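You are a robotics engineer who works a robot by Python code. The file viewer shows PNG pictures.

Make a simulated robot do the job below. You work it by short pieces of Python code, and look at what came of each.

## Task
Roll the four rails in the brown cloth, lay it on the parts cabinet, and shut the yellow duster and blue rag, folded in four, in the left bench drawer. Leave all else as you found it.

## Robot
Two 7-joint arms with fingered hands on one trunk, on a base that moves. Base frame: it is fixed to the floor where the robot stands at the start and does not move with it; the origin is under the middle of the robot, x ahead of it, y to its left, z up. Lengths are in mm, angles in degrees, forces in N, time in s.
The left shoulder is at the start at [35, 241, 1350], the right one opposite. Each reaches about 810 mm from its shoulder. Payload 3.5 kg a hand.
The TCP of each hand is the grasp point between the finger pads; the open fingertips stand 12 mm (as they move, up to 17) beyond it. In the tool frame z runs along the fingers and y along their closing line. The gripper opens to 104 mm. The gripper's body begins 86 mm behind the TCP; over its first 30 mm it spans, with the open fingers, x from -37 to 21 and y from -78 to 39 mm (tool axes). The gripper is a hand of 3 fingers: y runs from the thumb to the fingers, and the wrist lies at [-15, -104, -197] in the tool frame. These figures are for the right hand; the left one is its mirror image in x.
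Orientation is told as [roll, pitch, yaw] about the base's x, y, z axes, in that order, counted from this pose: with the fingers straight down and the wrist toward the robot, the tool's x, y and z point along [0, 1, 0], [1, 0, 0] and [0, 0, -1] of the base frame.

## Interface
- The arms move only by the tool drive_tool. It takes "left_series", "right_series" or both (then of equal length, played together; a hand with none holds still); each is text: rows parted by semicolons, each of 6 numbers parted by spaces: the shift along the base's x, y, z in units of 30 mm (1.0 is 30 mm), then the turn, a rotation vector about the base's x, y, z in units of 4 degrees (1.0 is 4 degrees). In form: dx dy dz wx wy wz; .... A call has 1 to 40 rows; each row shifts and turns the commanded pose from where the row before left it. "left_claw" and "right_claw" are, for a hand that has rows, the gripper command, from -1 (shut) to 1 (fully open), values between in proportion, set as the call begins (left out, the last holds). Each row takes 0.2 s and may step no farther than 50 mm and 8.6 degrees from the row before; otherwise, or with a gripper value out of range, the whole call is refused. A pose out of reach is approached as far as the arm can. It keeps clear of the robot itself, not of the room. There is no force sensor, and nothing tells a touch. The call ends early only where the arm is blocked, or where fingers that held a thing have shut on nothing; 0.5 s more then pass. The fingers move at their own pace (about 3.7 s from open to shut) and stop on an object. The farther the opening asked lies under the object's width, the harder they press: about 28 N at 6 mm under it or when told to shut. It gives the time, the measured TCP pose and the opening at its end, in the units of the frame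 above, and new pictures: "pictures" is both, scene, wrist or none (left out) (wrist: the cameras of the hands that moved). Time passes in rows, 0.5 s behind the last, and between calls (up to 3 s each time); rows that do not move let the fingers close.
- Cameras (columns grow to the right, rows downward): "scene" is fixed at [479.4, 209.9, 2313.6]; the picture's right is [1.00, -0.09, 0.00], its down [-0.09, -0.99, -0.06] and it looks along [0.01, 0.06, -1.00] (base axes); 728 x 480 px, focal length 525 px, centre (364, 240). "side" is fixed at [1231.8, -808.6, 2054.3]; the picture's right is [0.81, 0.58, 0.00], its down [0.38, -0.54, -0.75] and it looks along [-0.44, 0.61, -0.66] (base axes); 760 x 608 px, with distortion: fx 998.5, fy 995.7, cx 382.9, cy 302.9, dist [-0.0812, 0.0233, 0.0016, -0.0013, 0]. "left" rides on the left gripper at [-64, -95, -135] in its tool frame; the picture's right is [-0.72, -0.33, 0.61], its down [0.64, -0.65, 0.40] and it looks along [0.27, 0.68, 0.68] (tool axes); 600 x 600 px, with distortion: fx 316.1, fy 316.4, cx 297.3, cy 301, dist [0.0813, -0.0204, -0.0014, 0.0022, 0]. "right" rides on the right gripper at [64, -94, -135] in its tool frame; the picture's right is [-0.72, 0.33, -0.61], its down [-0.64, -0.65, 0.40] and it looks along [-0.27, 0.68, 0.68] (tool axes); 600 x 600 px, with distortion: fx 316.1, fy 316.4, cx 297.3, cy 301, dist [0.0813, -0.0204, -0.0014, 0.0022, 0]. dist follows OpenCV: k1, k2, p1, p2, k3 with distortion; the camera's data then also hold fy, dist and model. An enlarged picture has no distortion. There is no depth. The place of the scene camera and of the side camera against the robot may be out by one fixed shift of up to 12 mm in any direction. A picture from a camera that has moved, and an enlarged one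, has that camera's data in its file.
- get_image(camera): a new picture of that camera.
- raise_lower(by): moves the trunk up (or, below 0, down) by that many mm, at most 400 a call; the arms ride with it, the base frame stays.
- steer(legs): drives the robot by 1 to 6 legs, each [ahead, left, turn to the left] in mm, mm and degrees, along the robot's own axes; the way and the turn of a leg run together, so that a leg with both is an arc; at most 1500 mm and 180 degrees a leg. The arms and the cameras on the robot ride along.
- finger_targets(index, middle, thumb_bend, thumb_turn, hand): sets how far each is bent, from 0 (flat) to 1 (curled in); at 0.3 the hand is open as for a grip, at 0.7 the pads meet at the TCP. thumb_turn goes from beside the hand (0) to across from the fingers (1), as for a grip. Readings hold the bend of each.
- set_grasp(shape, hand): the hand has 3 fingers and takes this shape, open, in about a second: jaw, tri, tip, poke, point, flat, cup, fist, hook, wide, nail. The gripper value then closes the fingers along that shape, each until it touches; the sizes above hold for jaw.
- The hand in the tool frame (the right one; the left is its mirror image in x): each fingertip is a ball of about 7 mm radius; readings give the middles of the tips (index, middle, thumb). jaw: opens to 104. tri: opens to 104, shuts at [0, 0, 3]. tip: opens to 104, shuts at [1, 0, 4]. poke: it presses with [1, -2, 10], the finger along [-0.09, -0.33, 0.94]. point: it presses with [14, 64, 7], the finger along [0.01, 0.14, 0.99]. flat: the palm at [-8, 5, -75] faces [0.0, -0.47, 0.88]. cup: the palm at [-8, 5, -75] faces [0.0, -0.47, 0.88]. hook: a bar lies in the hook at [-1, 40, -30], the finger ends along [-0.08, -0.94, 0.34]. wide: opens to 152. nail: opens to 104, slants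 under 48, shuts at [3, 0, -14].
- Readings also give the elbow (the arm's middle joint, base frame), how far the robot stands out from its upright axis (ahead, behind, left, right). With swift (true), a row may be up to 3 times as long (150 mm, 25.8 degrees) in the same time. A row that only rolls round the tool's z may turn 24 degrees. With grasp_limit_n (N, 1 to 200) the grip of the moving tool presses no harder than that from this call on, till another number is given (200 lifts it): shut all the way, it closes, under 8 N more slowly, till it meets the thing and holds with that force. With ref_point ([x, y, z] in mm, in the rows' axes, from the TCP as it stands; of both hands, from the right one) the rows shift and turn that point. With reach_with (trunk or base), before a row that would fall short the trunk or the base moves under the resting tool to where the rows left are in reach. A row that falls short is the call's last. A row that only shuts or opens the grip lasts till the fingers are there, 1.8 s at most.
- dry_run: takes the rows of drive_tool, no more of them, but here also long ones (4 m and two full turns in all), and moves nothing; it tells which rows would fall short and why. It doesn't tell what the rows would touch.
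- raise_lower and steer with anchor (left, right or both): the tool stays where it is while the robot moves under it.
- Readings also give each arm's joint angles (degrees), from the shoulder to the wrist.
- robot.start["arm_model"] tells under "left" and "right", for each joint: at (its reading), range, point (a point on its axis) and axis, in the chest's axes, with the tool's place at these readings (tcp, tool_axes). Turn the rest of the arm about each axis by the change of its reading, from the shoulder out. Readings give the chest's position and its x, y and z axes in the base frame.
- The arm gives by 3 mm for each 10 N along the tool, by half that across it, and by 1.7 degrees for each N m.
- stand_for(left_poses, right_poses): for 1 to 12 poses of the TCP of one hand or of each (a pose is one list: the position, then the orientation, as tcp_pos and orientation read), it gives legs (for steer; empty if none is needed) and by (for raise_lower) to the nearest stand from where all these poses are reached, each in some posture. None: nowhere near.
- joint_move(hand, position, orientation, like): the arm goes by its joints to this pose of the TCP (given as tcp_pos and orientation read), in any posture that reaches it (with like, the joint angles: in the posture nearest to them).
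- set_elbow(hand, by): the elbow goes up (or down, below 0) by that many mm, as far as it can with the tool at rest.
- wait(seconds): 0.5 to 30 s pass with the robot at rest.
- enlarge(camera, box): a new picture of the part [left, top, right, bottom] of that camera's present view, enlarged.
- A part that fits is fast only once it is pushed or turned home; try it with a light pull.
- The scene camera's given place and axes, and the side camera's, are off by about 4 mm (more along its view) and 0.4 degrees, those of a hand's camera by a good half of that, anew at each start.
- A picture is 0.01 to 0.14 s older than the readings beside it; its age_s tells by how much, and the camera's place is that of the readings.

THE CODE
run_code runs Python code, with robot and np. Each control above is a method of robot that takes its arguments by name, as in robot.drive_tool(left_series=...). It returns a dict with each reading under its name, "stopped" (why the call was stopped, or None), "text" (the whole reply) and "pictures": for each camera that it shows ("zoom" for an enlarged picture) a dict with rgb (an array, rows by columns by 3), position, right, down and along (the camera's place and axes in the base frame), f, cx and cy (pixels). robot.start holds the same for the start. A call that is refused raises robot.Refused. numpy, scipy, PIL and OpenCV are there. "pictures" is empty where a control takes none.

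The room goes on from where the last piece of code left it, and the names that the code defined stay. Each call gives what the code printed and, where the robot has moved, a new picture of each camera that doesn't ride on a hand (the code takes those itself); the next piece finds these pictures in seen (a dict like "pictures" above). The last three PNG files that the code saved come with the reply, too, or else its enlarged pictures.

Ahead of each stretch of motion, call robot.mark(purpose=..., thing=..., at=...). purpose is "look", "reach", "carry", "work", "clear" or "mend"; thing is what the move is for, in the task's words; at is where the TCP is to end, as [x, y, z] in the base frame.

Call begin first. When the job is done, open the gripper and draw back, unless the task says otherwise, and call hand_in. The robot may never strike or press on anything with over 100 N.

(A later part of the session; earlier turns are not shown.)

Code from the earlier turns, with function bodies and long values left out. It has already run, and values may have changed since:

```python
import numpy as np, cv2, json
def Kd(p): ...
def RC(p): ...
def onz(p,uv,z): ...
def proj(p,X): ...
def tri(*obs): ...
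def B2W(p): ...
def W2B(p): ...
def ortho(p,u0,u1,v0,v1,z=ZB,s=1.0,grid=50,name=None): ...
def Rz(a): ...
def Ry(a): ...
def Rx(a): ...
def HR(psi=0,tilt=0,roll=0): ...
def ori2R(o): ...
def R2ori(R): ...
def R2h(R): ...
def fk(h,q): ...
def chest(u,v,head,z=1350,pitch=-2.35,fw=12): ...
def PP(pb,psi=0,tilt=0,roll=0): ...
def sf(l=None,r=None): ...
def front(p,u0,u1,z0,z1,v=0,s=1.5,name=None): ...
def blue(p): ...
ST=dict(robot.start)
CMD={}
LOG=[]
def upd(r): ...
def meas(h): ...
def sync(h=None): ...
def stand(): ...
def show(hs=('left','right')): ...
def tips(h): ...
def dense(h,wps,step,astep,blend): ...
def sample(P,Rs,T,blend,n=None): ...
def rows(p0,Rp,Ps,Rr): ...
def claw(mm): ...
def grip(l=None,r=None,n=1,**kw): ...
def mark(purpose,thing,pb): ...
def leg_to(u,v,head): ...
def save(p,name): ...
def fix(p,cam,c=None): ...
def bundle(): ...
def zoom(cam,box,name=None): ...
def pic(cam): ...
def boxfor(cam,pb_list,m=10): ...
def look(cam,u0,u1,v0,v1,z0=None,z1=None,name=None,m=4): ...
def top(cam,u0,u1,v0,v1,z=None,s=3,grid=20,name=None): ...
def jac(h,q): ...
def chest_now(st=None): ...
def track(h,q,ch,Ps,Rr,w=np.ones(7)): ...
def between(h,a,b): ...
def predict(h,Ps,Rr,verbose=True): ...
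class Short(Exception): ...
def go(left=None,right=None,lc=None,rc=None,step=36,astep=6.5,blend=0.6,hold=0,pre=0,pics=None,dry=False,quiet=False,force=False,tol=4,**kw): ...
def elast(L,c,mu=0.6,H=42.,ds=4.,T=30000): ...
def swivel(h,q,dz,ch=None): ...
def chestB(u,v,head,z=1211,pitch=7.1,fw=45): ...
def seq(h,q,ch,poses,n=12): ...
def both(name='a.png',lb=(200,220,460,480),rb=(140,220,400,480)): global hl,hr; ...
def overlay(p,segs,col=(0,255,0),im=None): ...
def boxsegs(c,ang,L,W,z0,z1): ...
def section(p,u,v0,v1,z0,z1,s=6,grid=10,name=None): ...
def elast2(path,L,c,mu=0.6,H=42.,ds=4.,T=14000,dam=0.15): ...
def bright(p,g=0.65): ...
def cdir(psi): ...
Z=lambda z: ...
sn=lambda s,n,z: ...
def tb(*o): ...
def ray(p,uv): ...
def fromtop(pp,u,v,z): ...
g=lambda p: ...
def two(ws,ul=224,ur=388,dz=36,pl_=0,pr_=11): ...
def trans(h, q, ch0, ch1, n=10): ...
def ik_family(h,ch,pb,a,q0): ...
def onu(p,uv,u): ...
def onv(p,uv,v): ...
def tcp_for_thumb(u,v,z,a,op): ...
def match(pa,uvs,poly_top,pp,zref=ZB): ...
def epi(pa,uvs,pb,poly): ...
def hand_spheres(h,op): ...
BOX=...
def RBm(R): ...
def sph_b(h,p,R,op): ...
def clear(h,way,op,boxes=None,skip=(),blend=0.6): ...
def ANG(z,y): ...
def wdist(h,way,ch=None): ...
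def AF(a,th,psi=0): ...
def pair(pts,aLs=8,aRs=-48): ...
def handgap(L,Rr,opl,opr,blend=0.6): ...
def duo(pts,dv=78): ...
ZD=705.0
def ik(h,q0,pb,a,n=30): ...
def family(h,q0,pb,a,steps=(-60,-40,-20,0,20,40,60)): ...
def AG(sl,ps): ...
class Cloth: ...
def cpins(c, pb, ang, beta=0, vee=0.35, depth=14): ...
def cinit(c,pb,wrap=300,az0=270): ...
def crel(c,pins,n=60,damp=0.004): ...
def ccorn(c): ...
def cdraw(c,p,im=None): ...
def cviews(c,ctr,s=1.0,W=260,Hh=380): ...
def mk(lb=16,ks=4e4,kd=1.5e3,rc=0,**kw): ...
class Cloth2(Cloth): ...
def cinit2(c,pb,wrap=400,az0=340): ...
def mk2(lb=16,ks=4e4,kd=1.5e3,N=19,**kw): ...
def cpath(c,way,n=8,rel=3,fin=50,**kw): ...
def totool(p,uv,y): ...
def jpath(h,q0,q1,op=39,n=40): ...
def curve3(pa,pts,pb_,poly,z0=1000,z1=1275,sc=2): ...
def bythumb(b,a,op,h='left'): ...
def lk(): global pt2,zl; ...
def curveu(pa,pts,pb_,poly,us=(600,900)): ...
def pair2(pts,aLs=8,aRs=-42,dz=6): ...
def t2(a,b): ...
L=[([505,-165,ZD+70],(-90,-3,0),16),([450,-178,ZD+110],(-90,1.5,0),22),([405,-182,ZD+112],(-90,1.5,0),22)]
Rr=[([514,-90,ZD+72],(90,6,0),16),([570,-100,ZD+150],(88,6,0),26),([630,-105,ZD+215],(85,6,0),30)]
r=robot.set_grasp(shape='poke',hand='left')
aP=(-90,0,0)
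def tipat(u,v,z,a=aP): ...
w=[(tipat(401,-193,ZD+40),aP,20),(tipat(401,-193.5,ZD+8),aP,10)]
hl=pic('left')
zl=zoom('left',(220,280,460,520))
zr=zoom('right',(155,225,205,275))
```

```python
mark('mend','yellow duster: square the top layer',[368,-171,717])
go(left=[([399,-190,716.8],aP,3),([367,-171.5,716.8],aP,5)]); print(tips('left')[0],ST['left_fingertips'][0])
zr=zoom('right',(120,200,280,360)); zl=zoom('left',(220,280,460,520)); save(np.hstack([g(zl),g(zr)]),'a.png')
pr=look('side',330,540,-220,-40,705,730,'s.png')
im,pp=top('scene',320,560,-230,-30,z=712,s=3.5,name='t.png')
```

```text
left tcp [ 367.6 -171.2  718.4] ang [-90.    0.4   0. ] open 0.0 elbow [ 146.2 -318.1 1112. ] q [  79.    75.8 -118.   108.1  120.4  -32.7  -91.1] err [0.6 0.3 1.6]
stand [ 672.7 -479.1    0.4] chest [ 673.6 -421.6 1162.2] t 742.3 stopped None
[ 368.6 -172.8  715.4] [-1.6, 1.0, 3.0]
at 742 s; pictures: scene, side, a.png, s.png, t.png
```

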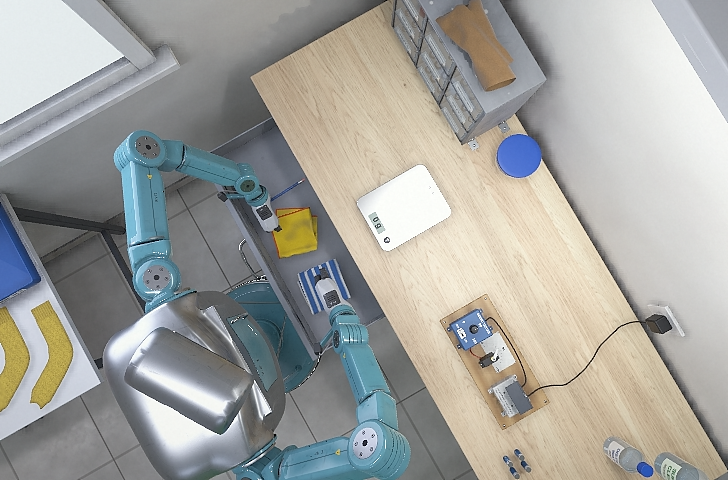

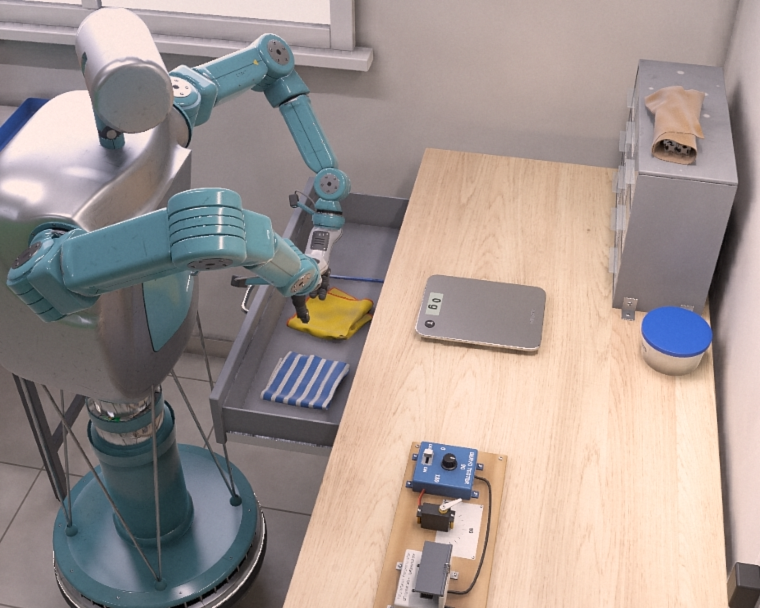

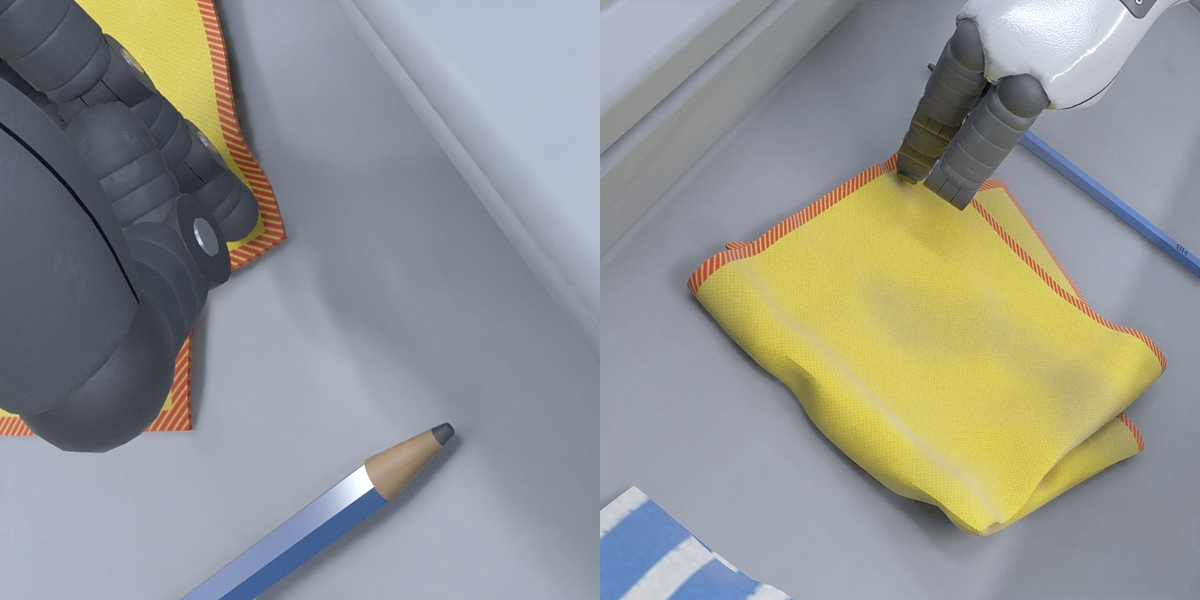

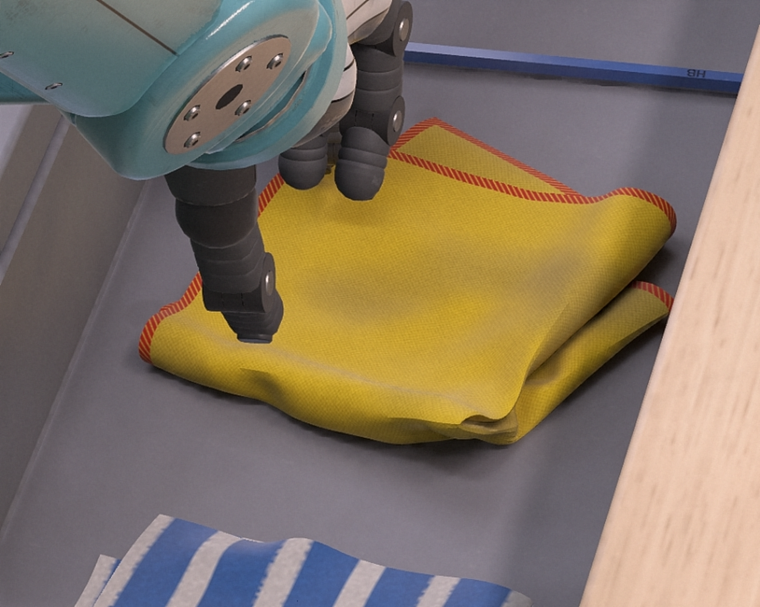

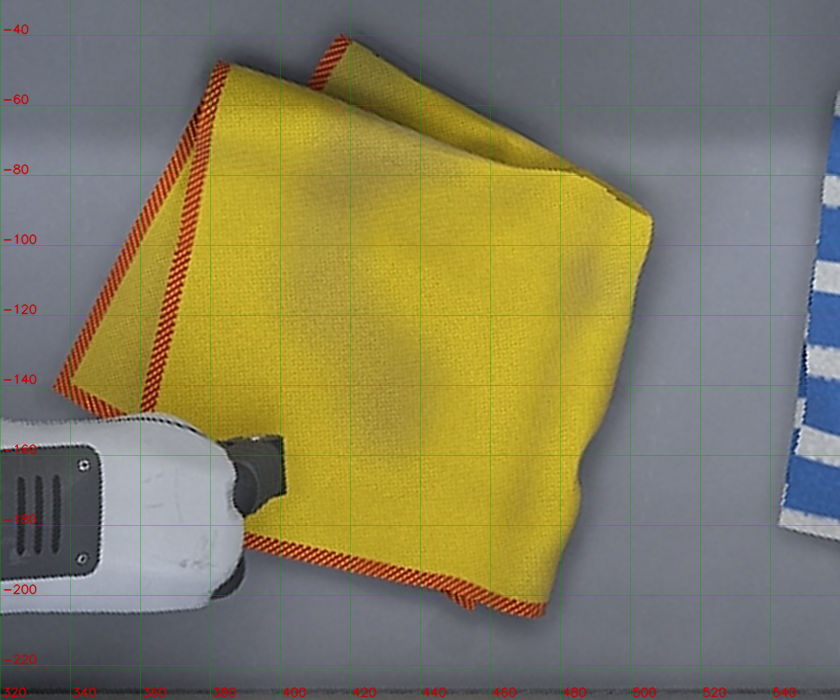

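```python
print({k:v for k,v in ST.items() if 'bend' in k or 'finger' in k})
aQ=(-150,1.5,0)
def idxat(u,v,z,a=aQ): return np.array([u,v,z])-RBm(HR(*a))@np.array([-2.1,3.9,4.0])
w=[([367.5,-171.3,729],aP,6),(idxat(368.5,-173,ZD+30),aQ,20)]
clear('left',w,30); wdist('left',w); print(go(left=w,dry=True,astep=8))
w2=w+[(idxat(368.5,-173,ZD+9),aQ,8)]; clear('left',w2,30); print(go(left=w2,dry=True,astep=8))
print('LO',W2B(onz(zl,(287,238),ZD+2)).round(1),'LI',W2B(onz(zl,(192,431),ZD+4)).round(1),'pencil tip',W2B(onz(zl,(454,428),ZD+4)).round(1))
```

```text
{'left_bend': [0.71, 0.93, 1.0, 1.0], 'left_fingertips': [[-1.6, 1.0, 3.0], [8.9, -4.0, -47.0], [-6.1, -3.3, -41.3]], 'right_bend': [0.54, 0.54, 0.55, 1.0], 'right_fingertips': [[6.8, 27.8, 3.8], [-10.6, 27.2, 3.6], [-0.2, -29.2, 3.3]]}
left {'slab': (43.6, 'wrist', [368.0, -168.0, 739.0]), 'dfront': (14.8, 'ik2', [368.0, -168.0, 739.0]), 'dfloor': (0.5, 'index', [367.0, -171.0, 717.0])}
wrist-shoulder 382 11 419
12 rows: ['every row is in reach']
left pred elbow end [ 185.7 -237.  1104.5] leftmost [ 144.9 -319.9 1115.9] lowest z 1105 q end [  85.7   59.3 -116.7   99.3  114.3  -69.7 -123.2] err 0.1
True
left {'slab': (28.3, 'wrist', [368.0, -168.0, 718.0]), 'dfront': (14.8, 'ik2', [368.0, -168.0, 731.0]), 'dfloor': (0.5, 'index', [367.0, -171.0, 717.0])}
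14 rows: ['every row is in reach']
left pred elbow end [ 192.2 -231.4 1094. ] leftmost [ 145.1 -319.4 1116. ] lowest z 1094 q end [  82.9   57.2 -117.    96.   114.4  -67.7 -125.2] err 0.1
True
LO [ 359.3 -179.3  707. ] LI [ 335.7 -141.7  709. ] pencil tip [ 309.5 -191.9  709. ]
at 742 s; pictures: scene, side
```

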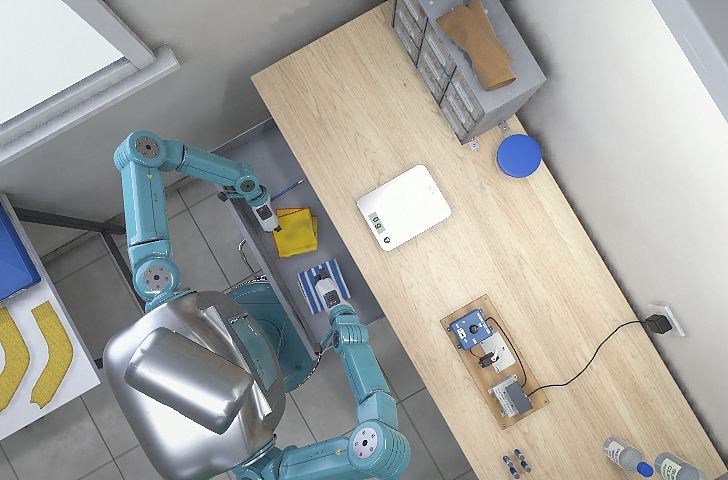

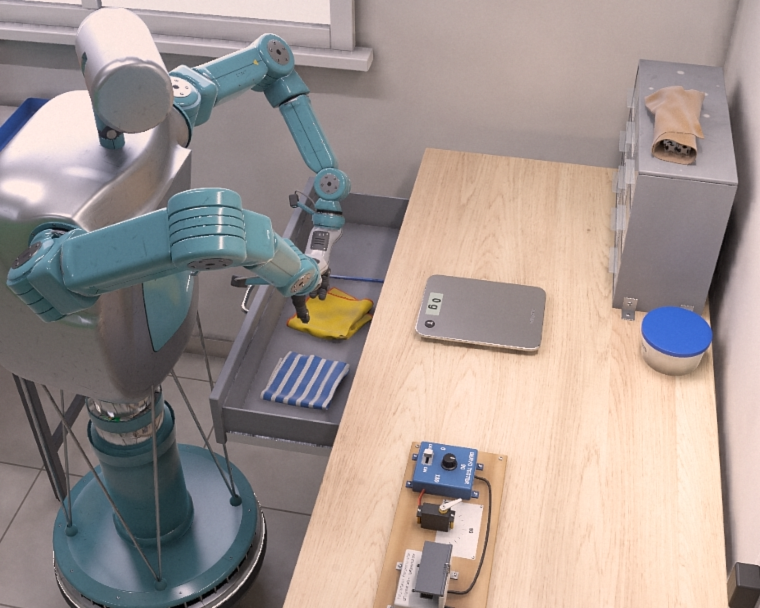

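```python
mark('mend','yellow duster: square the top layer',[357,-154,ZD+13])
go(left=[([367.5,-171.3,729],aP,6),([357,-154,ZD+32],aQ,20)],astep=8)
r=robot.finger_targets(index=0.58,thumb_bend=0.59,hand='left'); upd(r); print(ST['left_bend'],ST['left_fingertips']); print(tips('left'))
zr=zoom('right',(120,200,280,360)); zl=zoom('left',(200,260,460,520)); save(np.hstack([g(zl),g(zr)]),'a.png')
i2=ortho(pic('left'),320,420,-210,-100,z=ZD+3,s=7,grid=10,name='b.png')
```

```text
left tcp [ 357.5 -153.6  737.2] ang [-149.8    1.7    0.1] open 0.0 elbow [ 188.  -232.7 1103. ] q [  85.9   58.4 -116.2   94.9  116.2  -71.7 -126.6] err [0.5 0.4 0.2]
stand [ 672.7 -479.1    0.4] chest [ 673.4 -420.9 1160.9] t 745.2 stopped None
[0.55, 0.93, 0.55, 1.0] [[-5.9, 25.3, 4.5], [9.0, -3.6, -46.9], [-1.3, -13.0, -2.9]]
[[ 365.3 -178.5  733.2]
 [ 362.7 -144.8  783.8]
 [ 349.8 -143.   739.5]]
at 747 s; pictures: scene, side, a.png, b.png
```

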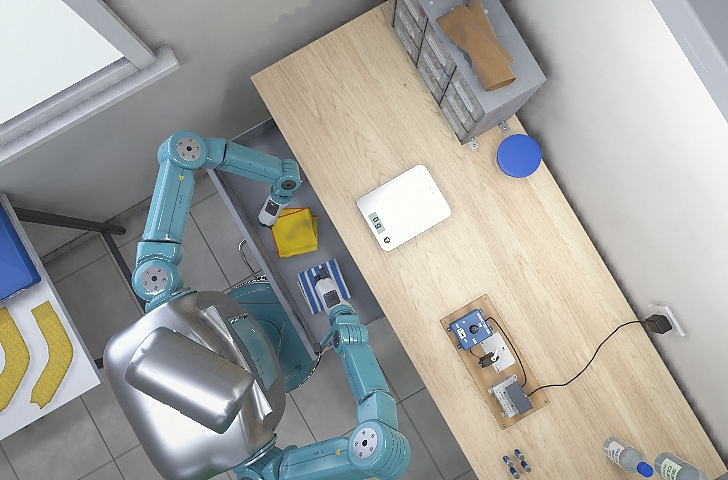

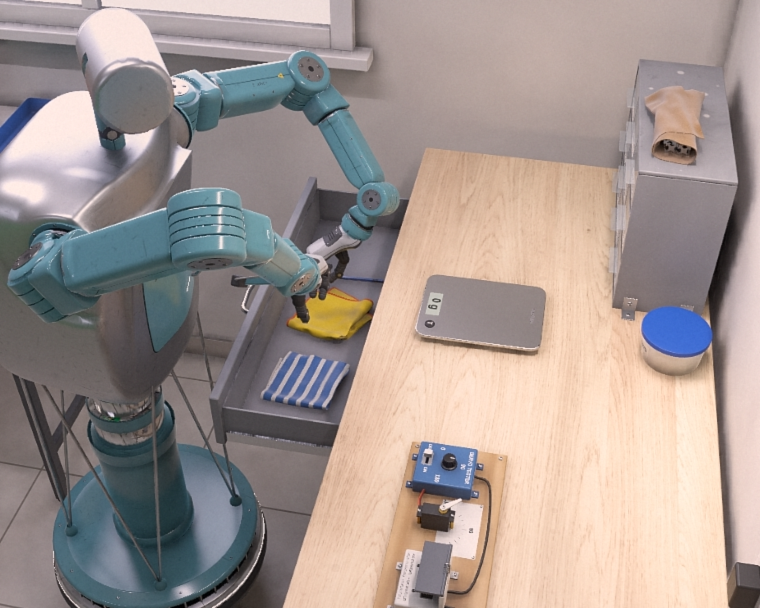

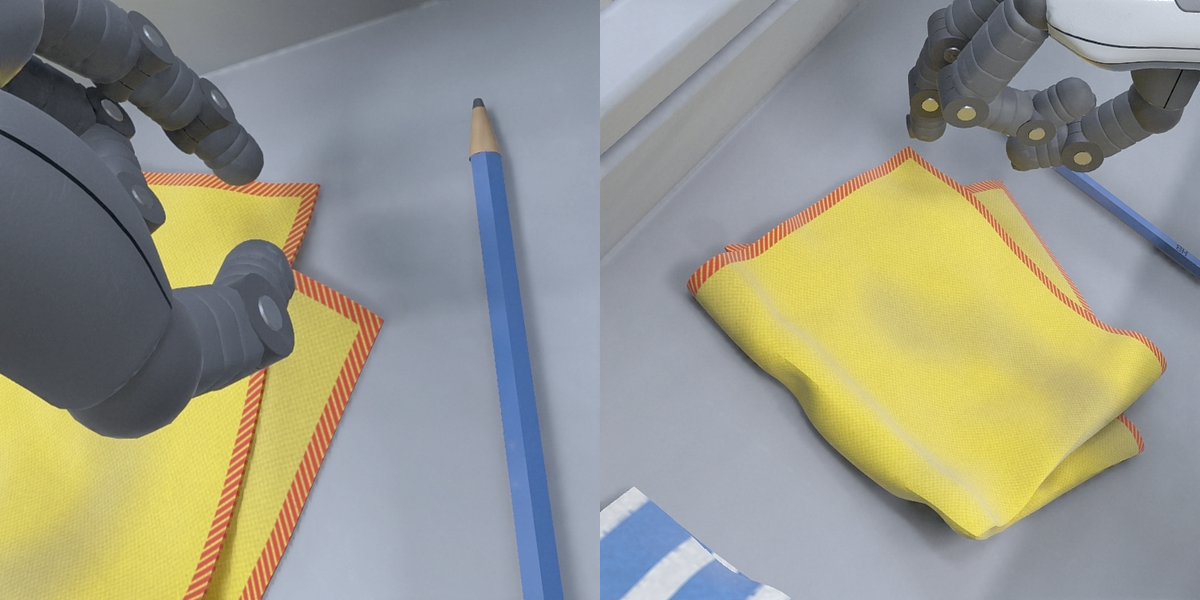

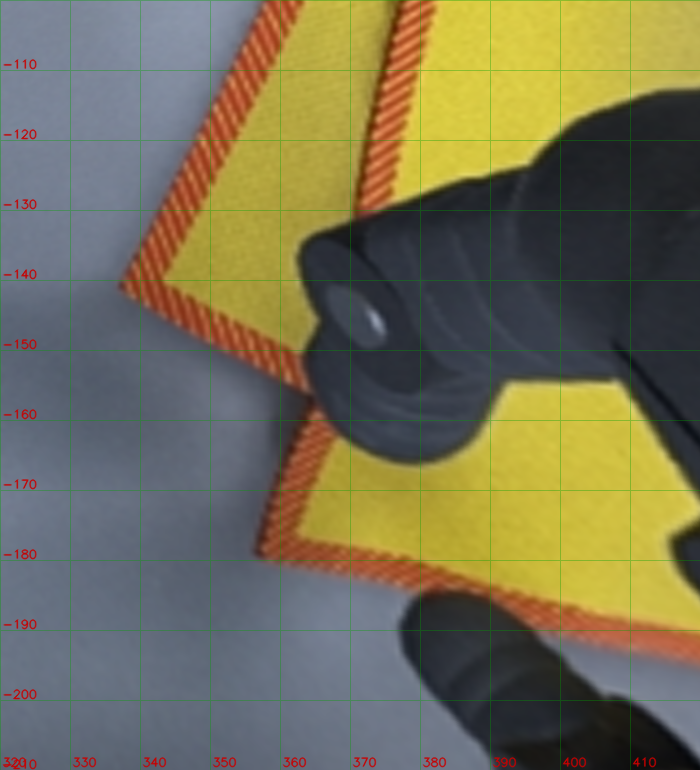

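```python
x=robot.get_image(camera='left'); print([k for k in x.keys()]); 
if 'left_fingertips' in x: print(x['left_fingertips'],x['left_bend'])
else:
    r=robot.wait(seconds=0.5); upd(r); print(ST['left_bend'],ST['left_fingertips']); print(tips('left'))
zl=zoom('left',(200,260,460,520)); save(g(zl),'a.png')
```

```text
['stopped', 'text', 'taken', 'pictures']
[0.57, 0.93, 0.59, 1.0] [[-5.6, 23.6, 4.4], [9.0, -3.6, -46.9], [0.0, -21.8, 2.8]]
[[ 364.6 -176.9  733.3]
 [ 362.7 -144.8  783.8]
 [ 346.5 -134.8  733.6]]
at 747 s; pictures: scene, side, a.png
```

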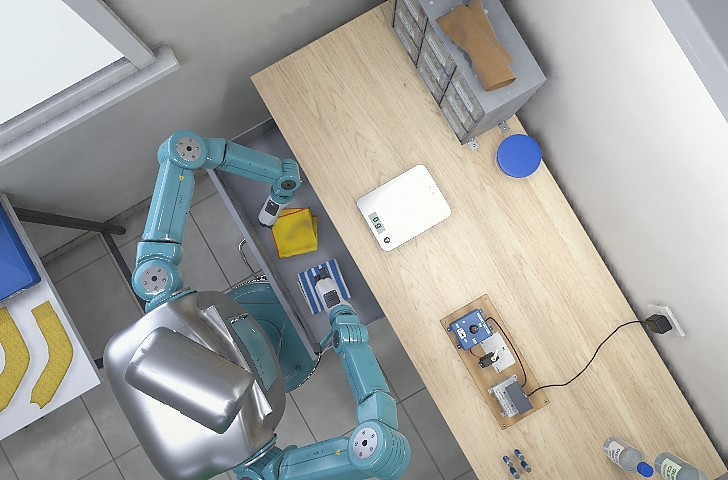

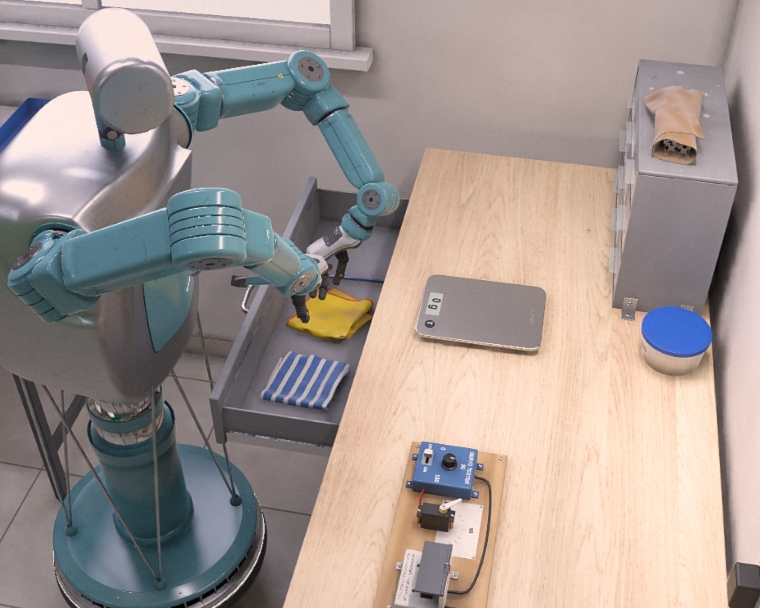

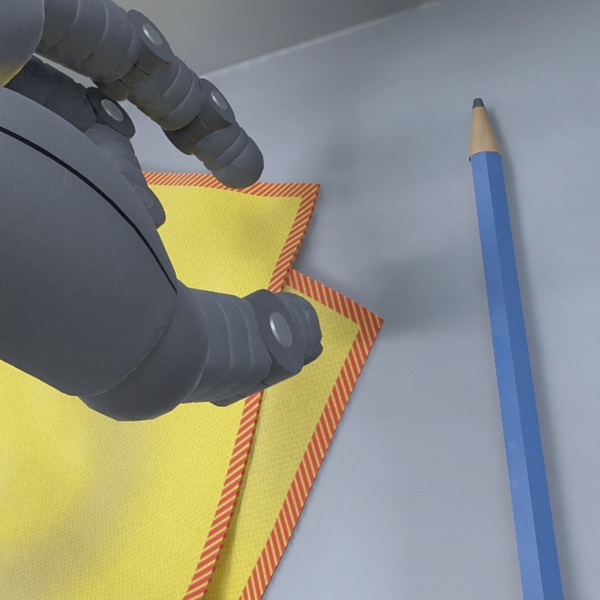

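```python
go(left=[([358,-150.5,724],aQ,10),([358,-150.5,717.2],aQ,4)]); print(tips('left'))
r=robot.finger_targets(index=0.69,thumb_bend=0.69,hand='left'); upd(r); print(ST['left_bend'],ST['left_fingertips']); print(tips('left'))
zr=zoom('right',(120,200,280,360)); zl=zoom('left',(200,260,460,520)); save(np.hstack([g(zl),g(zr)]),'a.png')
im,pp=top('scene',320,560,-230,-30,z=712,s=3.5,name='t.png')
```

```text
left tcp [ 358.1 -149.7  720.3] ang [-149.8    1.5    0.1] open 31.0 elbow [ 195.3 -226.2 1093. ] q [  83.3   56.3 -115.7   91.5  116.2  -70.4 -128.1] err [0.1 0.8 3.1]
stand [ 672.6 -479.     0.4] chest [ 673.7 -421.4 1161.1] t 748.3 stopped None
[[ 365.2 -173.   716.5]
 [ 363.4 -141.   767.1]
 [ 347.2 -130.9  716.9]]
[0.68, 0.93, 0.68, 1.0] [[-5.4, 8.4, 3.5], [9.0, -3.6, -46.9], [-1.2, -9.7, 3.1]]
[[ 358.1 -159.4  716.7]
 [ 363.7 -140.6  766.8]
 [ 352.6 -141.6  716.6]]
at 749 s; pictures: scene, side, a.png, t.png
```

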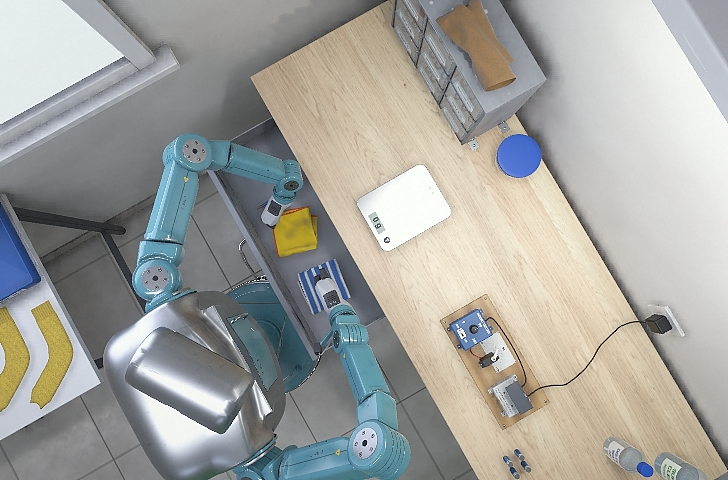

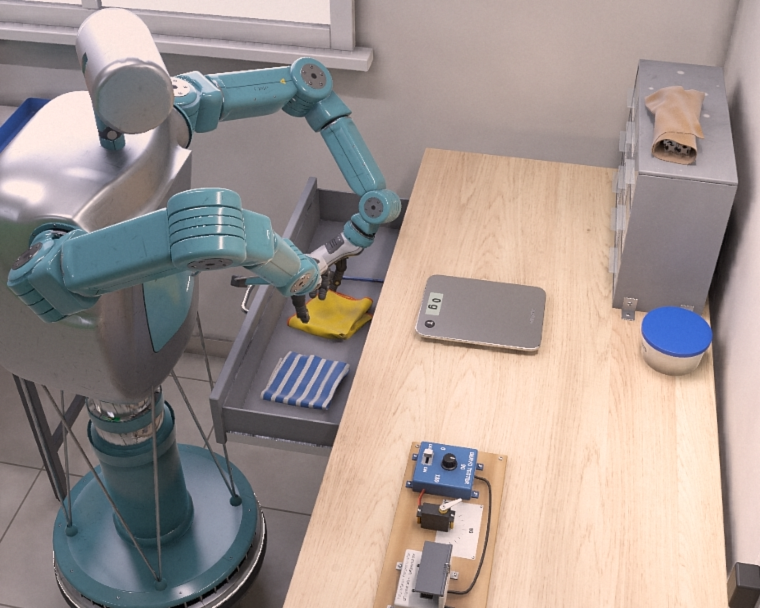

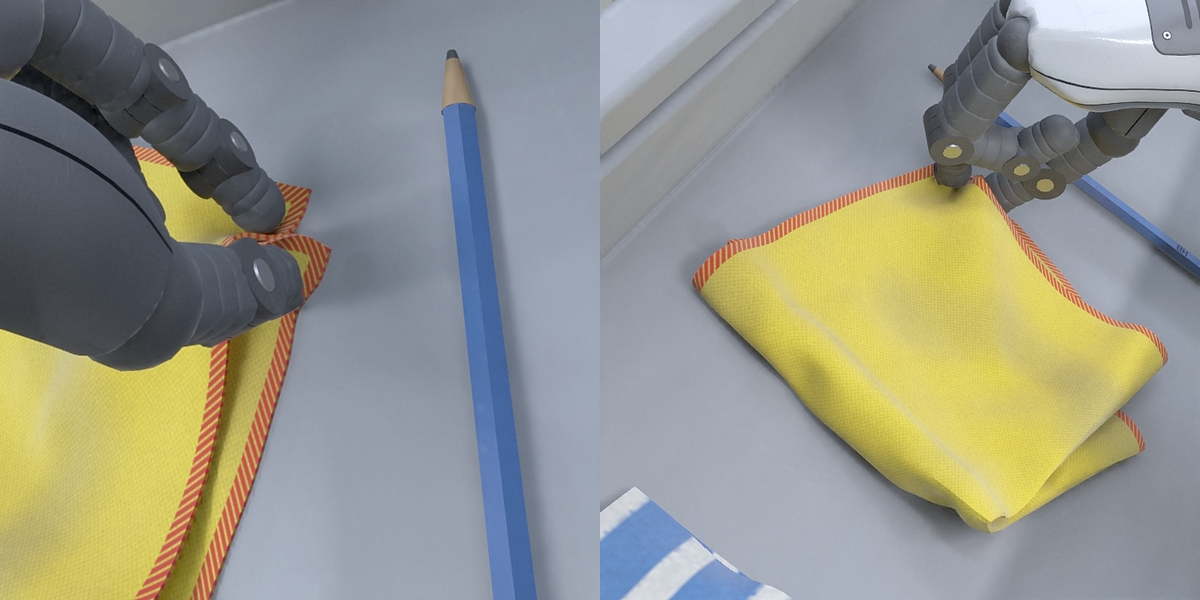

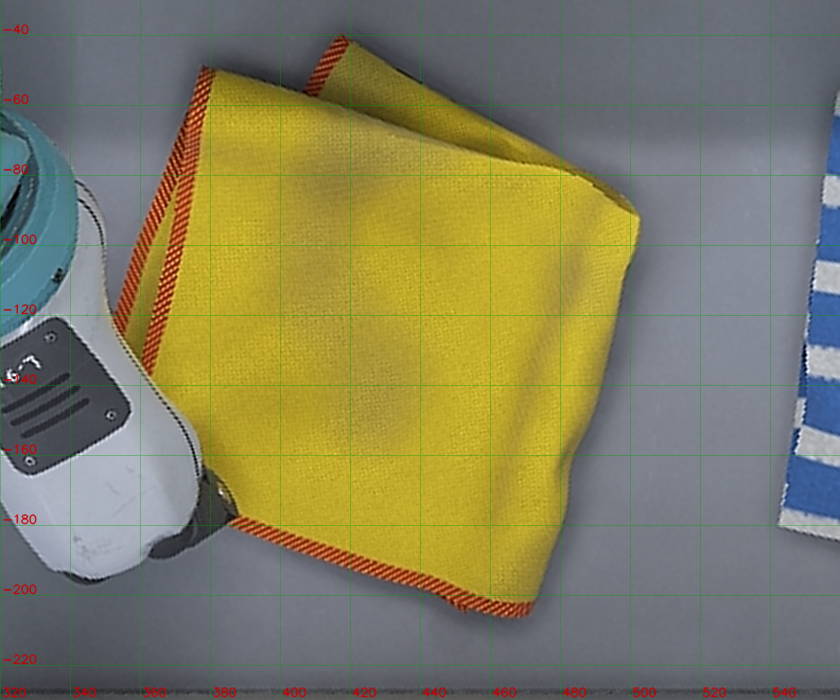

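```python
mark('clear','yellow duster',[358,-150,ZD+60])
go(left=[([358,-150.5,728],aQ,4),([356,-152,ZD+60],aQ,14)])
zr=zoom('right',(120,200,280,360)); zl=zoom('left',(130,260,420,550)); save(np.hstack([g(zl),g(zr)]),'a.png')
im,pp=top('scene',320,560,-230,-30,z=712,s=3.5,name='t.png')
for l in LOG:
    if 'left_tcp_pos' in l:
        p=W2B(l['left_tcp_pos'])
        if 380<p[0]<470 and (p[1]<-250 or abs(p[2]-759)<4): print(l['time'],p.round(),R2h(ori2R(l['left_orientation'])).round(),np.round(l['left_joint angles']),W2B(l['left_elbow']).round(),W2B(l['chest position']).round(),l['left_opening'])
```

```text
left tcp [ 356.4 -152.3  765.5] ang [-149.8    1.7    0.1] open 3.8 elbow [ 180.6 -239.3 1117. ] q [  89.9   60.9 -116.1   98.7  116.7  -74.5 -124.3] err [ 0.4 -0.3  0.5]
stand [ 672.7 -479.1    0.4] chest [ 673.4 -420.9 1160.9] t 751.2 stopped None
532.3 [446. -75. 761.] [180. -86.  -0.] [ 15.  52. -66. 126. -25. -68. -96.] [ 213. -371.  953.] [ 673. -421. 1162.] 34.6
534.0 [443.  10. 758.] [168. -87.  -2.] [  28.   53.  -66.  115.  -12.  -50. -105.] [ 208. -330.  969.] [ 673. -421. 1162.] 34.6
535.9 [443.  12. 758.] [167. -87.  -3.] [  28.   53.  -66.  114.  -12.  -50. -105.] [ 208. -329.  969.] [ 673. -421. 1162.] 1.6
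537.2 [443. -13. 758.] [171. -87.   1.] [  24.   54.  -66.  118.  -16.  -51. -102.] [ 202. -342.  971.] [ 673. -421. 1162.] 1.3
540.8 [ 444. -193.  758.] [172. -87.   1.] [ -3.  62. -72. 132. -51. -62. -86.] [ 179. -430.  995.] [ 674. -421. 1162.] 1.3
543.3 [ 443. -284.  758.] [170. -87.  -1.] [-15.  62. -78. 130. -70. -68. -78.] [ 179. -469. 1005.] [ 674. -421. 1162.] 1.3
544.8 [ 443. -287.  758.] [168. -87.  -2.] [-16.  62. -78. 130. -70. -69. -77.] [ 179. -469. 1006.] [ 673. -421. 1162.] 35.8
at 751 s; pictures: scene, side, a.png, t.png
```

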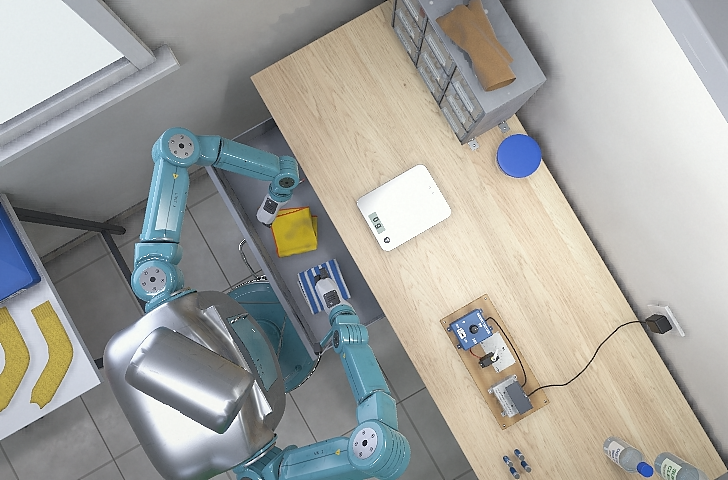

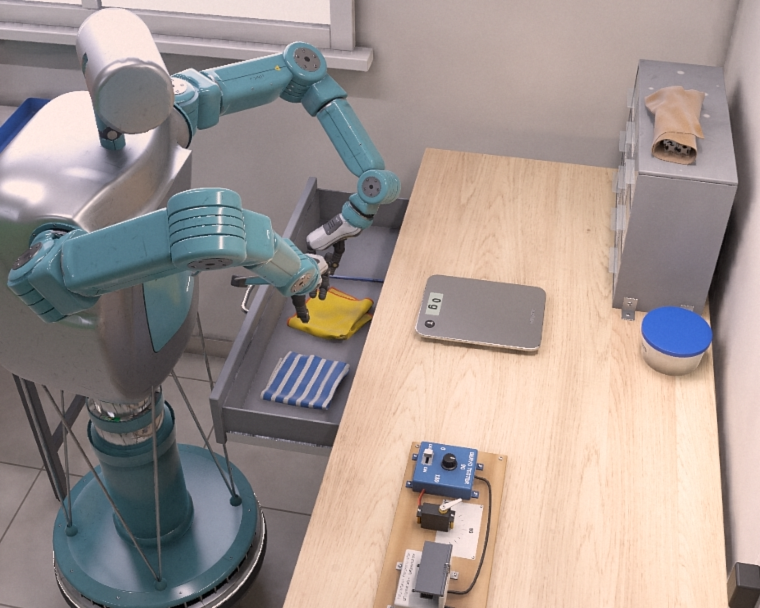

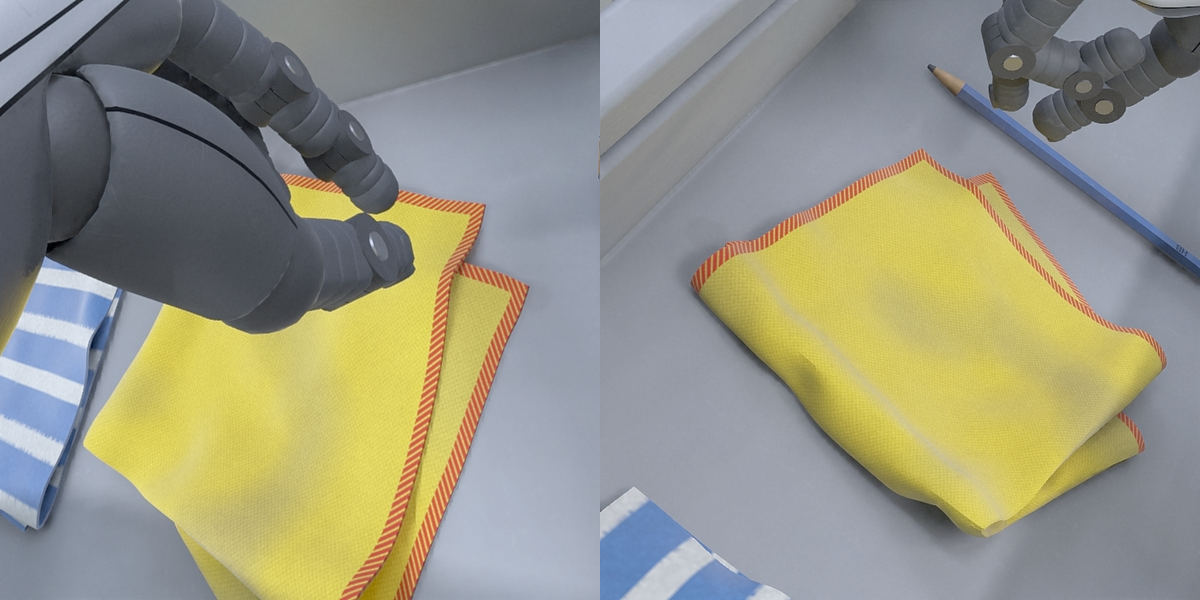

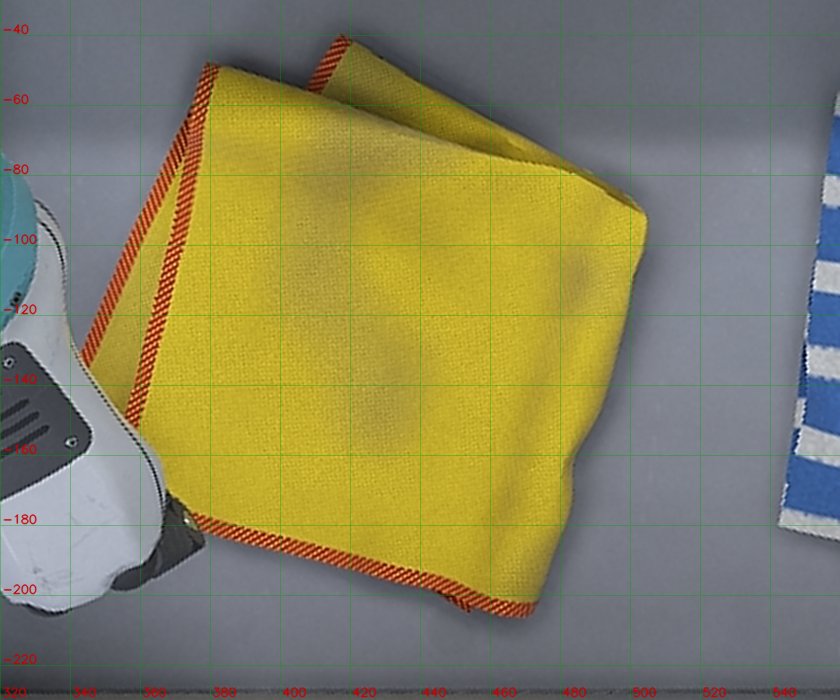

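```python
im,pp=top('scene',280,620,-320,-200,z=758,s=3,name='t.png')
def AU(t,psi=0):
    t=np.radians(t); M=Rz(psi); return ANG(M@np.array([0,np.sin(t),-np.cos(t)]),M@np.array([1.,0,0]))
W1=[([345,-165,812],(-125,0,0),24),([322,-205,846],AU(10,-8)),([312,-262,846],AU(26)),([312,-284,812],AU(42)),([312,-272,777],AU(52),18)]
W2=[([312,-258,776],AU(54),8),([312,-150,775],AU(66),22),([312,-40,774],AU(78),22),([312,28,773],AU(82),14)]
clear('left',W1,0); wdist('left',W1+W2); print(go(left=W1,dry=True,astep=7.5)); print(go(left=W1+W2,dry=True,astep=7.5))
clear('left',W1+W2,0,boxes={'slab':BOX['slab'],'handle':((378,-298,750),(508,-250,766))})
seq('left',np.array(ST['left_joint angles']),chest_now(),[(str(i),w[0],w[1]) for i,w in enumerate(W1+W2)])
```

```text
left {'slab': (48.0, 'cuff', [356.0, -152.0, 765.0]), 'dfront': (4.6, 'middle', [312.0, -272.0, 777.0]), 'dfloor': (49.1, 'middle', [356.0, -152.0, 765.0])}
wrist-shoulder 270 20 474
16 rows: ['left hand would fall short: row 16 (row 16: joint 2, 3, 7 at its end (1 is at the shoulder); short by 4.0 mm and 1.0 degrees; another posture of the arm reaches the last pose; with reach_with the robot looks for a place from which the rows are in reach)']
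left pred elbow end [ 254.2 -634.9 1080.1] leftmost [ 130.1 -405.8 1146.2] lowest z 1080 q end [ 112.5  146.4 -146.4  121.9  127.9  -43.6 -170.7] err 4.8
False
33 rows: ['left hand would fall short: row 16, 17, 18, 19, 20, 21, 22, 23, 24, 25, 26, 27, 28, 29, 30, 31, 32 (row 16: joint 2, 3, 7 at its end (1 is at the shoulder); short by 7.0 mm and 2.0 degrees; another posture of the arm reaches the last pose; with reach_with the robot looks for a place from which the rows are in reach)']
left pred elbow end [ 255.9 -469.8  921. ] leftmost [ 130.1 -405.8 1146.2] lowest z 921 q end [ 168.4  147.  -147.    96.2  113.3  -66.2 -163.8] err 124.2
False
left {'slab': (15.5, 'mk2', [312.0, 28.0, 773.0]), 'handle': (33.1, 'ik2', [312.0, -211.0, 776.0])}
left 0 q [  95.3   76.2 -114.6  109.8  118.8  -68.5 -105.9] elbow [ 145.5 -308.6 1138.6] min u 145 wrist [ 268.1  -92.9 1009.2] err 0.1
left 1 q [  97.   104.6 -113.2  126.7  115.1  -55.8  -96.4] elbow [ 134.7 -455.7 1148.7] min u 130 wrist [ 216.  -209.7 1042.9] err 0.2
left 2 q [  96.8  131.5 -121.1  136.9  113.7  -46.  -117.5] elbow [ 191.9 -586.4 1151.8] min u 137 wrist [ 207.8 -335.  1029.9] err 0.2
left 3 q [ 105.1  146.1 -136.8  130.9  119.8  -45.1 -151.2] elbow [ 249.9 -640.3 1113.9] min u 196 wrist [ 207.6 -404.9  968.6] err 0.2
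left 4 q [ 112.9  147.  -146.7  121.7  127.8  -43.9 -171.2] elbow [ 256.8 -636.2 1078. ] min u 252 wrist [ 205.9 -415.3  913.8] err 2.9
left 5 q [ 115.6  147.  -146.7  120.8  127.6  -44.7 -171.2] elbow [ 256.8 -632.2 1067.2] min u 257 wrist [ 202.7 -406.2  911.2] err 6.8
left 6 q [ 137.3  147.  -146.7  114.2  120.1  -51.8 -163.8] elbow [ 256.5 -582.4  989. ] min u 256 wrist [ 180.4 -325.9  907. ] err 38.6
left 7 q [ 158.1  147.  -146.7  102.9  116.2  -61.7 -163.8] elbow [ 256.  -511.   936.7] min u 256 wrist [ 145.1 -255.4  910.5] err 89.5
left 8 q [ 168.4  147.  -146.7   96.2  113.2  -66.5 -163.6] elbow [ 255.7 -469.6  921. ] min u 256 wrist [ 126.2 -221.6  915.8] err 125.5
at 751 s; pictures: scene, side, t.png
```

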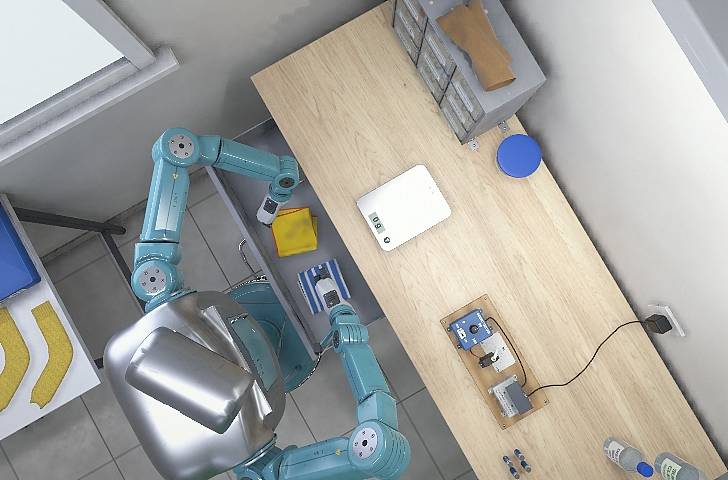

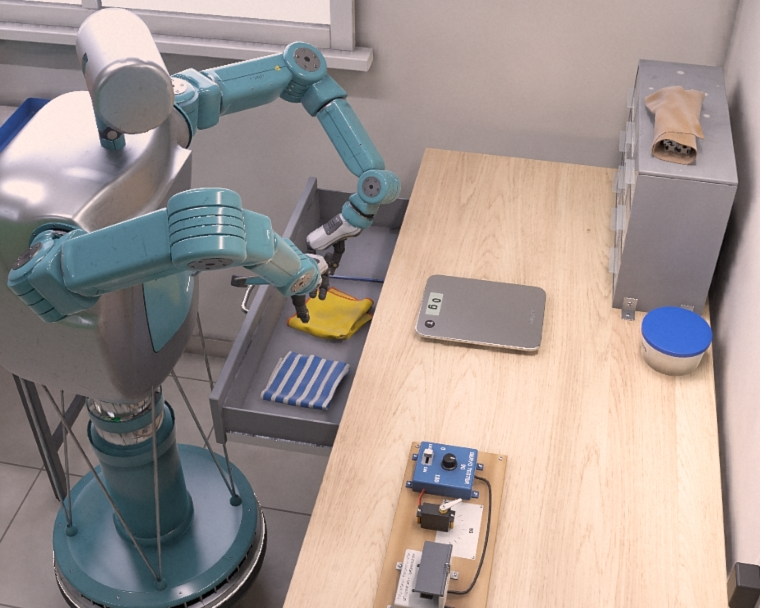

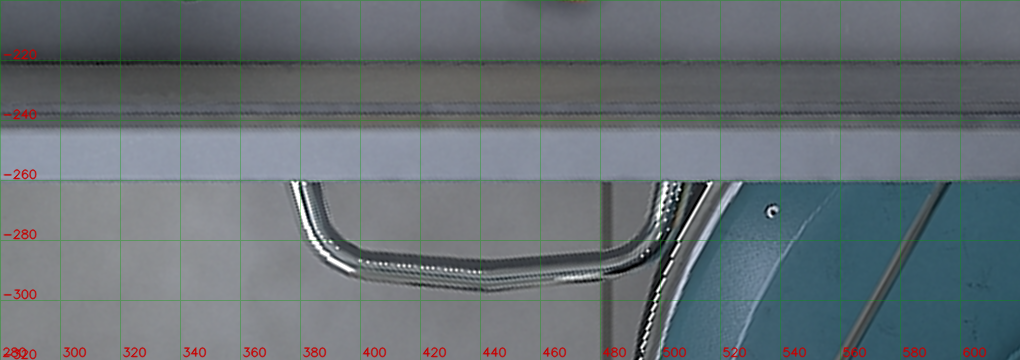

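```python
ch=chest_now(); qn=np.array(ST['left_joint angles'])
print('now'); family('left',qn,CMD['left'][0],aQ,steps=(-120,-90,-60,-30,0,30,60,90,120))
for nm,pb,a in(('pre',[312,-272,777],AU(52)),('end',[312,30,773],AU(82))):
    print(nm); family('left',[-15,62,-60,120,-60,-40,20],pb,a,steps=(-60,-30,0,30,60))
```

```text
now
left -120 [ 120.   23. -181.   99.  179.  -48. -169.] [ 312. -133. 1226.]
left -90 [ 119.   34. -170.   99.  159.  -51. -153.] [ 265. -157. 1213.]
left -60 [ 114.   46. -156.   99.  141.  -57. -140.] [ 224. -185. 1187.]
left -30 [ 104.   55. -137.   99.  127.  -66. -130.] [ 196. -214. 1152.]
left 0 [  90.   61. -116.   99.  116.  -74. -124.] [ 181. -239. 1117.]
left 30 [  73.   63.  -94.   99.  109.  -82. -121.] [ 176. -259. 1084.]
left 60 [  57.   62.  -72.   99.  102.  -91. -119.] [ 179. -277. 1051.]
left 90 [  41.   57.  -50.   99.   95. -100. -117.] [ 190. -294. 1013.]
left 120 [  29.   49.  -29.   99.   85. -112. -117.] [ 215. -311.  968.]
pre
left -60 [  18.  100. -100.  121. -123.  -48.   93.] [ 131. -413. 1179.]
left -30 [  -4.  100.  -81.  121. -119.  -51.   90.] [ 131. -395. 1178.]
left 0 [ -26.  101.  -62.  121. -116.  -55.   88.] [ 132. -374. 1176.]
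left 30 [ -49.  105.  -44.  121. -111.  -61.   85.] [ 136. -345. 1171.]
left 60 [ -70.  114.  -31.  121. -103.  -73.   81.] [ 150. -293. 1154.]
end
left -60 [  56.   67. -106.   82. -120.  -51.  102.] [ 166. -305. 1053.]
left -30 [  41.   67.  -84.   82. -130.  -46.  107.] [ 165. -329. 1037.]
left 0 [  26.   66.  -63.   82. -143.  -41.  114.] [ 168. -351. 1019.]
left 30 [  13.   62.  -44.   82. -158.  -38.  124.] [ 177. -373.  998.]
left 60 [   5.   56.  -28.   82. -177.  -36.  137.] [ 192. -393.  975.]
at 751 s; pictures: none, as the robot has not moved
```

```python
for dz in(-70,-110,-140):
    q2,e=swivel('left',qn,dz,ch); print('dz',dz,q2.round(),e.round())
    seq('left',q2,ch,[(str(i),w[0],w[1]) for i,w in enumerate(W1+W2)])
```

```text
dz -70 [  54.   62.  -69.   99.  101.  -92. -118.] [ 179. -280. 1047.]
left 0 q [  51.6   76.1  -64.   109.8  110.5  -78.5 -101.1] elbow [ 145.8 -329.9 1093.7] min u 146 wrist [ 268.1  -92.8 1009.2] err 0.1
left 1 q [  45.6  104.2  -70.5  126.7  126.4  -44.4 -105.3] elbow [ 133.9 -425.  1201.9] min u 130 wrist [ 215.9 -209.8 1042.8] err 0.2
left 2 q [  61.   122.4 -103.6  136.8  142.7  -26.3 -143.4] elbow [ 163.9 -516.4 1238.4] min u 136 wrist [ 207.6 -335.  1029.8] err 0.0
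left 3 q [  90.   133.9 -136.3  130.9  141.6  -31.3 -170.1] elbow [ 202.9 -599.7 1169.4] min u 165 wrist [ 207.7 -404.9  968.6] err 0.3
left 4 q [ 112.7  146.8 -146.8  121.7  128.1  -43.7 -171.5] elbow [ 255.9 -635.8 1078.8] min u 204 wrist [ 205.8 -415.4  913.8] err 3.0
left 5 q [ 115.4  146.8 -146.8  120.8  127.9  -44.5 -171.5] elbow [ 255.9 -631.9 1068.1] min u 256 wrist [ 202.7 -406.3  911.2] err 6.8
left 6 q [ 137.4  147.  -146.8  114.1  120.1  -51.8 -163.9] elbow [ 256.5 -582.4  988.9] min u 256 wrist [ 180.6 -325.9  906.7] err 38.3
left 7 q [ 158.2  147.  -146.8  102.8  116.2  -61.7 -163.8] elbow [ 256.1 -510.9  936.5] min u 256 wrist [ 145.2 -255.3  910.1] err 89.1
left 8 q [ 168.5  147.  -146.8   96.2  113.2  -66.5 -163.7] elbow [ 255.8 -469.5  920.9] min u 256 wrist [ 126.4 -221.4  915.5] err 125.2
dz -110 [  39.   56.  -46.   99.   93. -102. -117.] [ 192. -298. 1006.]
left 0 q [ 29.9  70.9 -37.  109.8 104.7 -86.6 -98.5] elbow [ 153.  -343.1 1058. ] min u 153 wrist [ 268.2  -92.8 1009.2] err 0.1
left 1 q [  19.5  108.4  -50.4  126.7  137.   -37.7 -114.3] elbow [ 139.7 -399.3 1234.1] min u 131 wrist [ 215.9 -209.8 1042.8] err 0.0
left 2 q [  49.7  121.3  -97.   136.8  156.8  -23.  -156.7] elbow [ 160.8 -492.4 1256.5] min u 141 wrist [ 207.6 -335.  1029.8] err 0.0
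left 3 q [  89.7  133.6 -136.2  130.9  142.2  -31.1 -170.7] elbow [ 202.  -598.6 1170.5] min u 161 wrist [ 207.7 -404.9  968.6] err 0.3
left 4 q [ 112.8  147.  -146.9  121.5  128.3  -43.8 -171.9] elbow [ 256.9 -636.4 1078.4] min u 203 wrist [ 206.1 -416.5  912.9] err 2.3
left 5 q [ 115.5  147.  -146.9  120.6  128.1  -44.6 -171.9] elbow [ 256.9 -632.4 1067.6] min u 257 wrist [ 202.9 -407.4  910.2] err 6.3
left 6 q [ 137.4  147.  -146.9  114.1  120.2  -51.7 -164. ] elbow [ 256.6 -582.3  988.7] min u 257 wrist [ 180.9 -325.8  906.1] err 37.7
left 7 q [ 158.2  147.  -146.9  102.8  116.3  -61.6 -163.9] elbow [ 256.1 -510.7  936.4] min u 256 wrist [ 145.6 -255.   909.6] err 88.5
left 8 q [ 168.4  147.  -146.9   96.2  113.3  -66.3 -163.8] elbow [ 255.9 -469.7  921. ] min u 256 wrist [ 127.  -221.3  915. ] err 124.6
dz -140 [  31.   51.  -33.   99.   87. -110. -117.] [ 209. -309.  977.]
left 0 q [ 18.2  62.  -18.3 109.8  98.  -97.2 -96.4] elbow [ 170.4 -354.9 1013.9] min u 170 wrist [ 268.2  -92.7 1009.3] err 0.1
left 1 q [-34.3  59.   35.3 126.7 101.  -80.  -88. ] elbow [ 166.2 -485.1 1039.7] min u 142 wrist [ 215.9 -209.8 1042.8] err 0.0
left 2 q [ -48.7   29.6   52.8  136.8   97.9  -79.4 -107.1] elbow [ 265.2 -608.2 1011. ] min u 172 wrist [ 207.6 -335.  1029.8] err 0.0
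left 3 q [ -50.3   12.2   50.8  130.9  100.4  -76.6 -138.2] elbow [ 348.9 -645.   996.1] min u 273 wrist [ 207.8 -404.9  968.6] err 0.1
left 4 q [ -45.1    7.1   46.5  121.4  101.8  -75.6 -155.7] elbow [ 376.1 -633.7  969.8] min u 351 wrist [ 207.7 -418.2  910.2] err 0.0
left 5 q [ -42.9    7.5   45.6  120.3  101.7  -75.  -156.6] elbow [ 374.6 -626.   961.2] min u 375 wrist [ 207.6 -408.8  904. ] err 0.0
left 6 q [ -26.2   10.8   38.4  111.5   99.7  -70.1 -160.8] elbow [ 359.4 -556.2  906.8] min u 359 wrist [ 207.7 -324.1  869. ] err 0.1
left 7 q [  -4.1    7.6   36.9   95.3   94.6  -73.5 -171.2] elbow [ 375.8 -450.9  863.9] min u 354 wrist [ 207.7 -229.8  829.6] err 0.1
left 8 q [  -2.1   17.7   19.8   84.5  104.6  -58.2 -172. ] elbow [ 331.8 -434.2  873.7] min u 332 wrist [ 225.1 -186.8  797.8] err 51.5
at 751 s; pictures: none, as the robot has not moved
```

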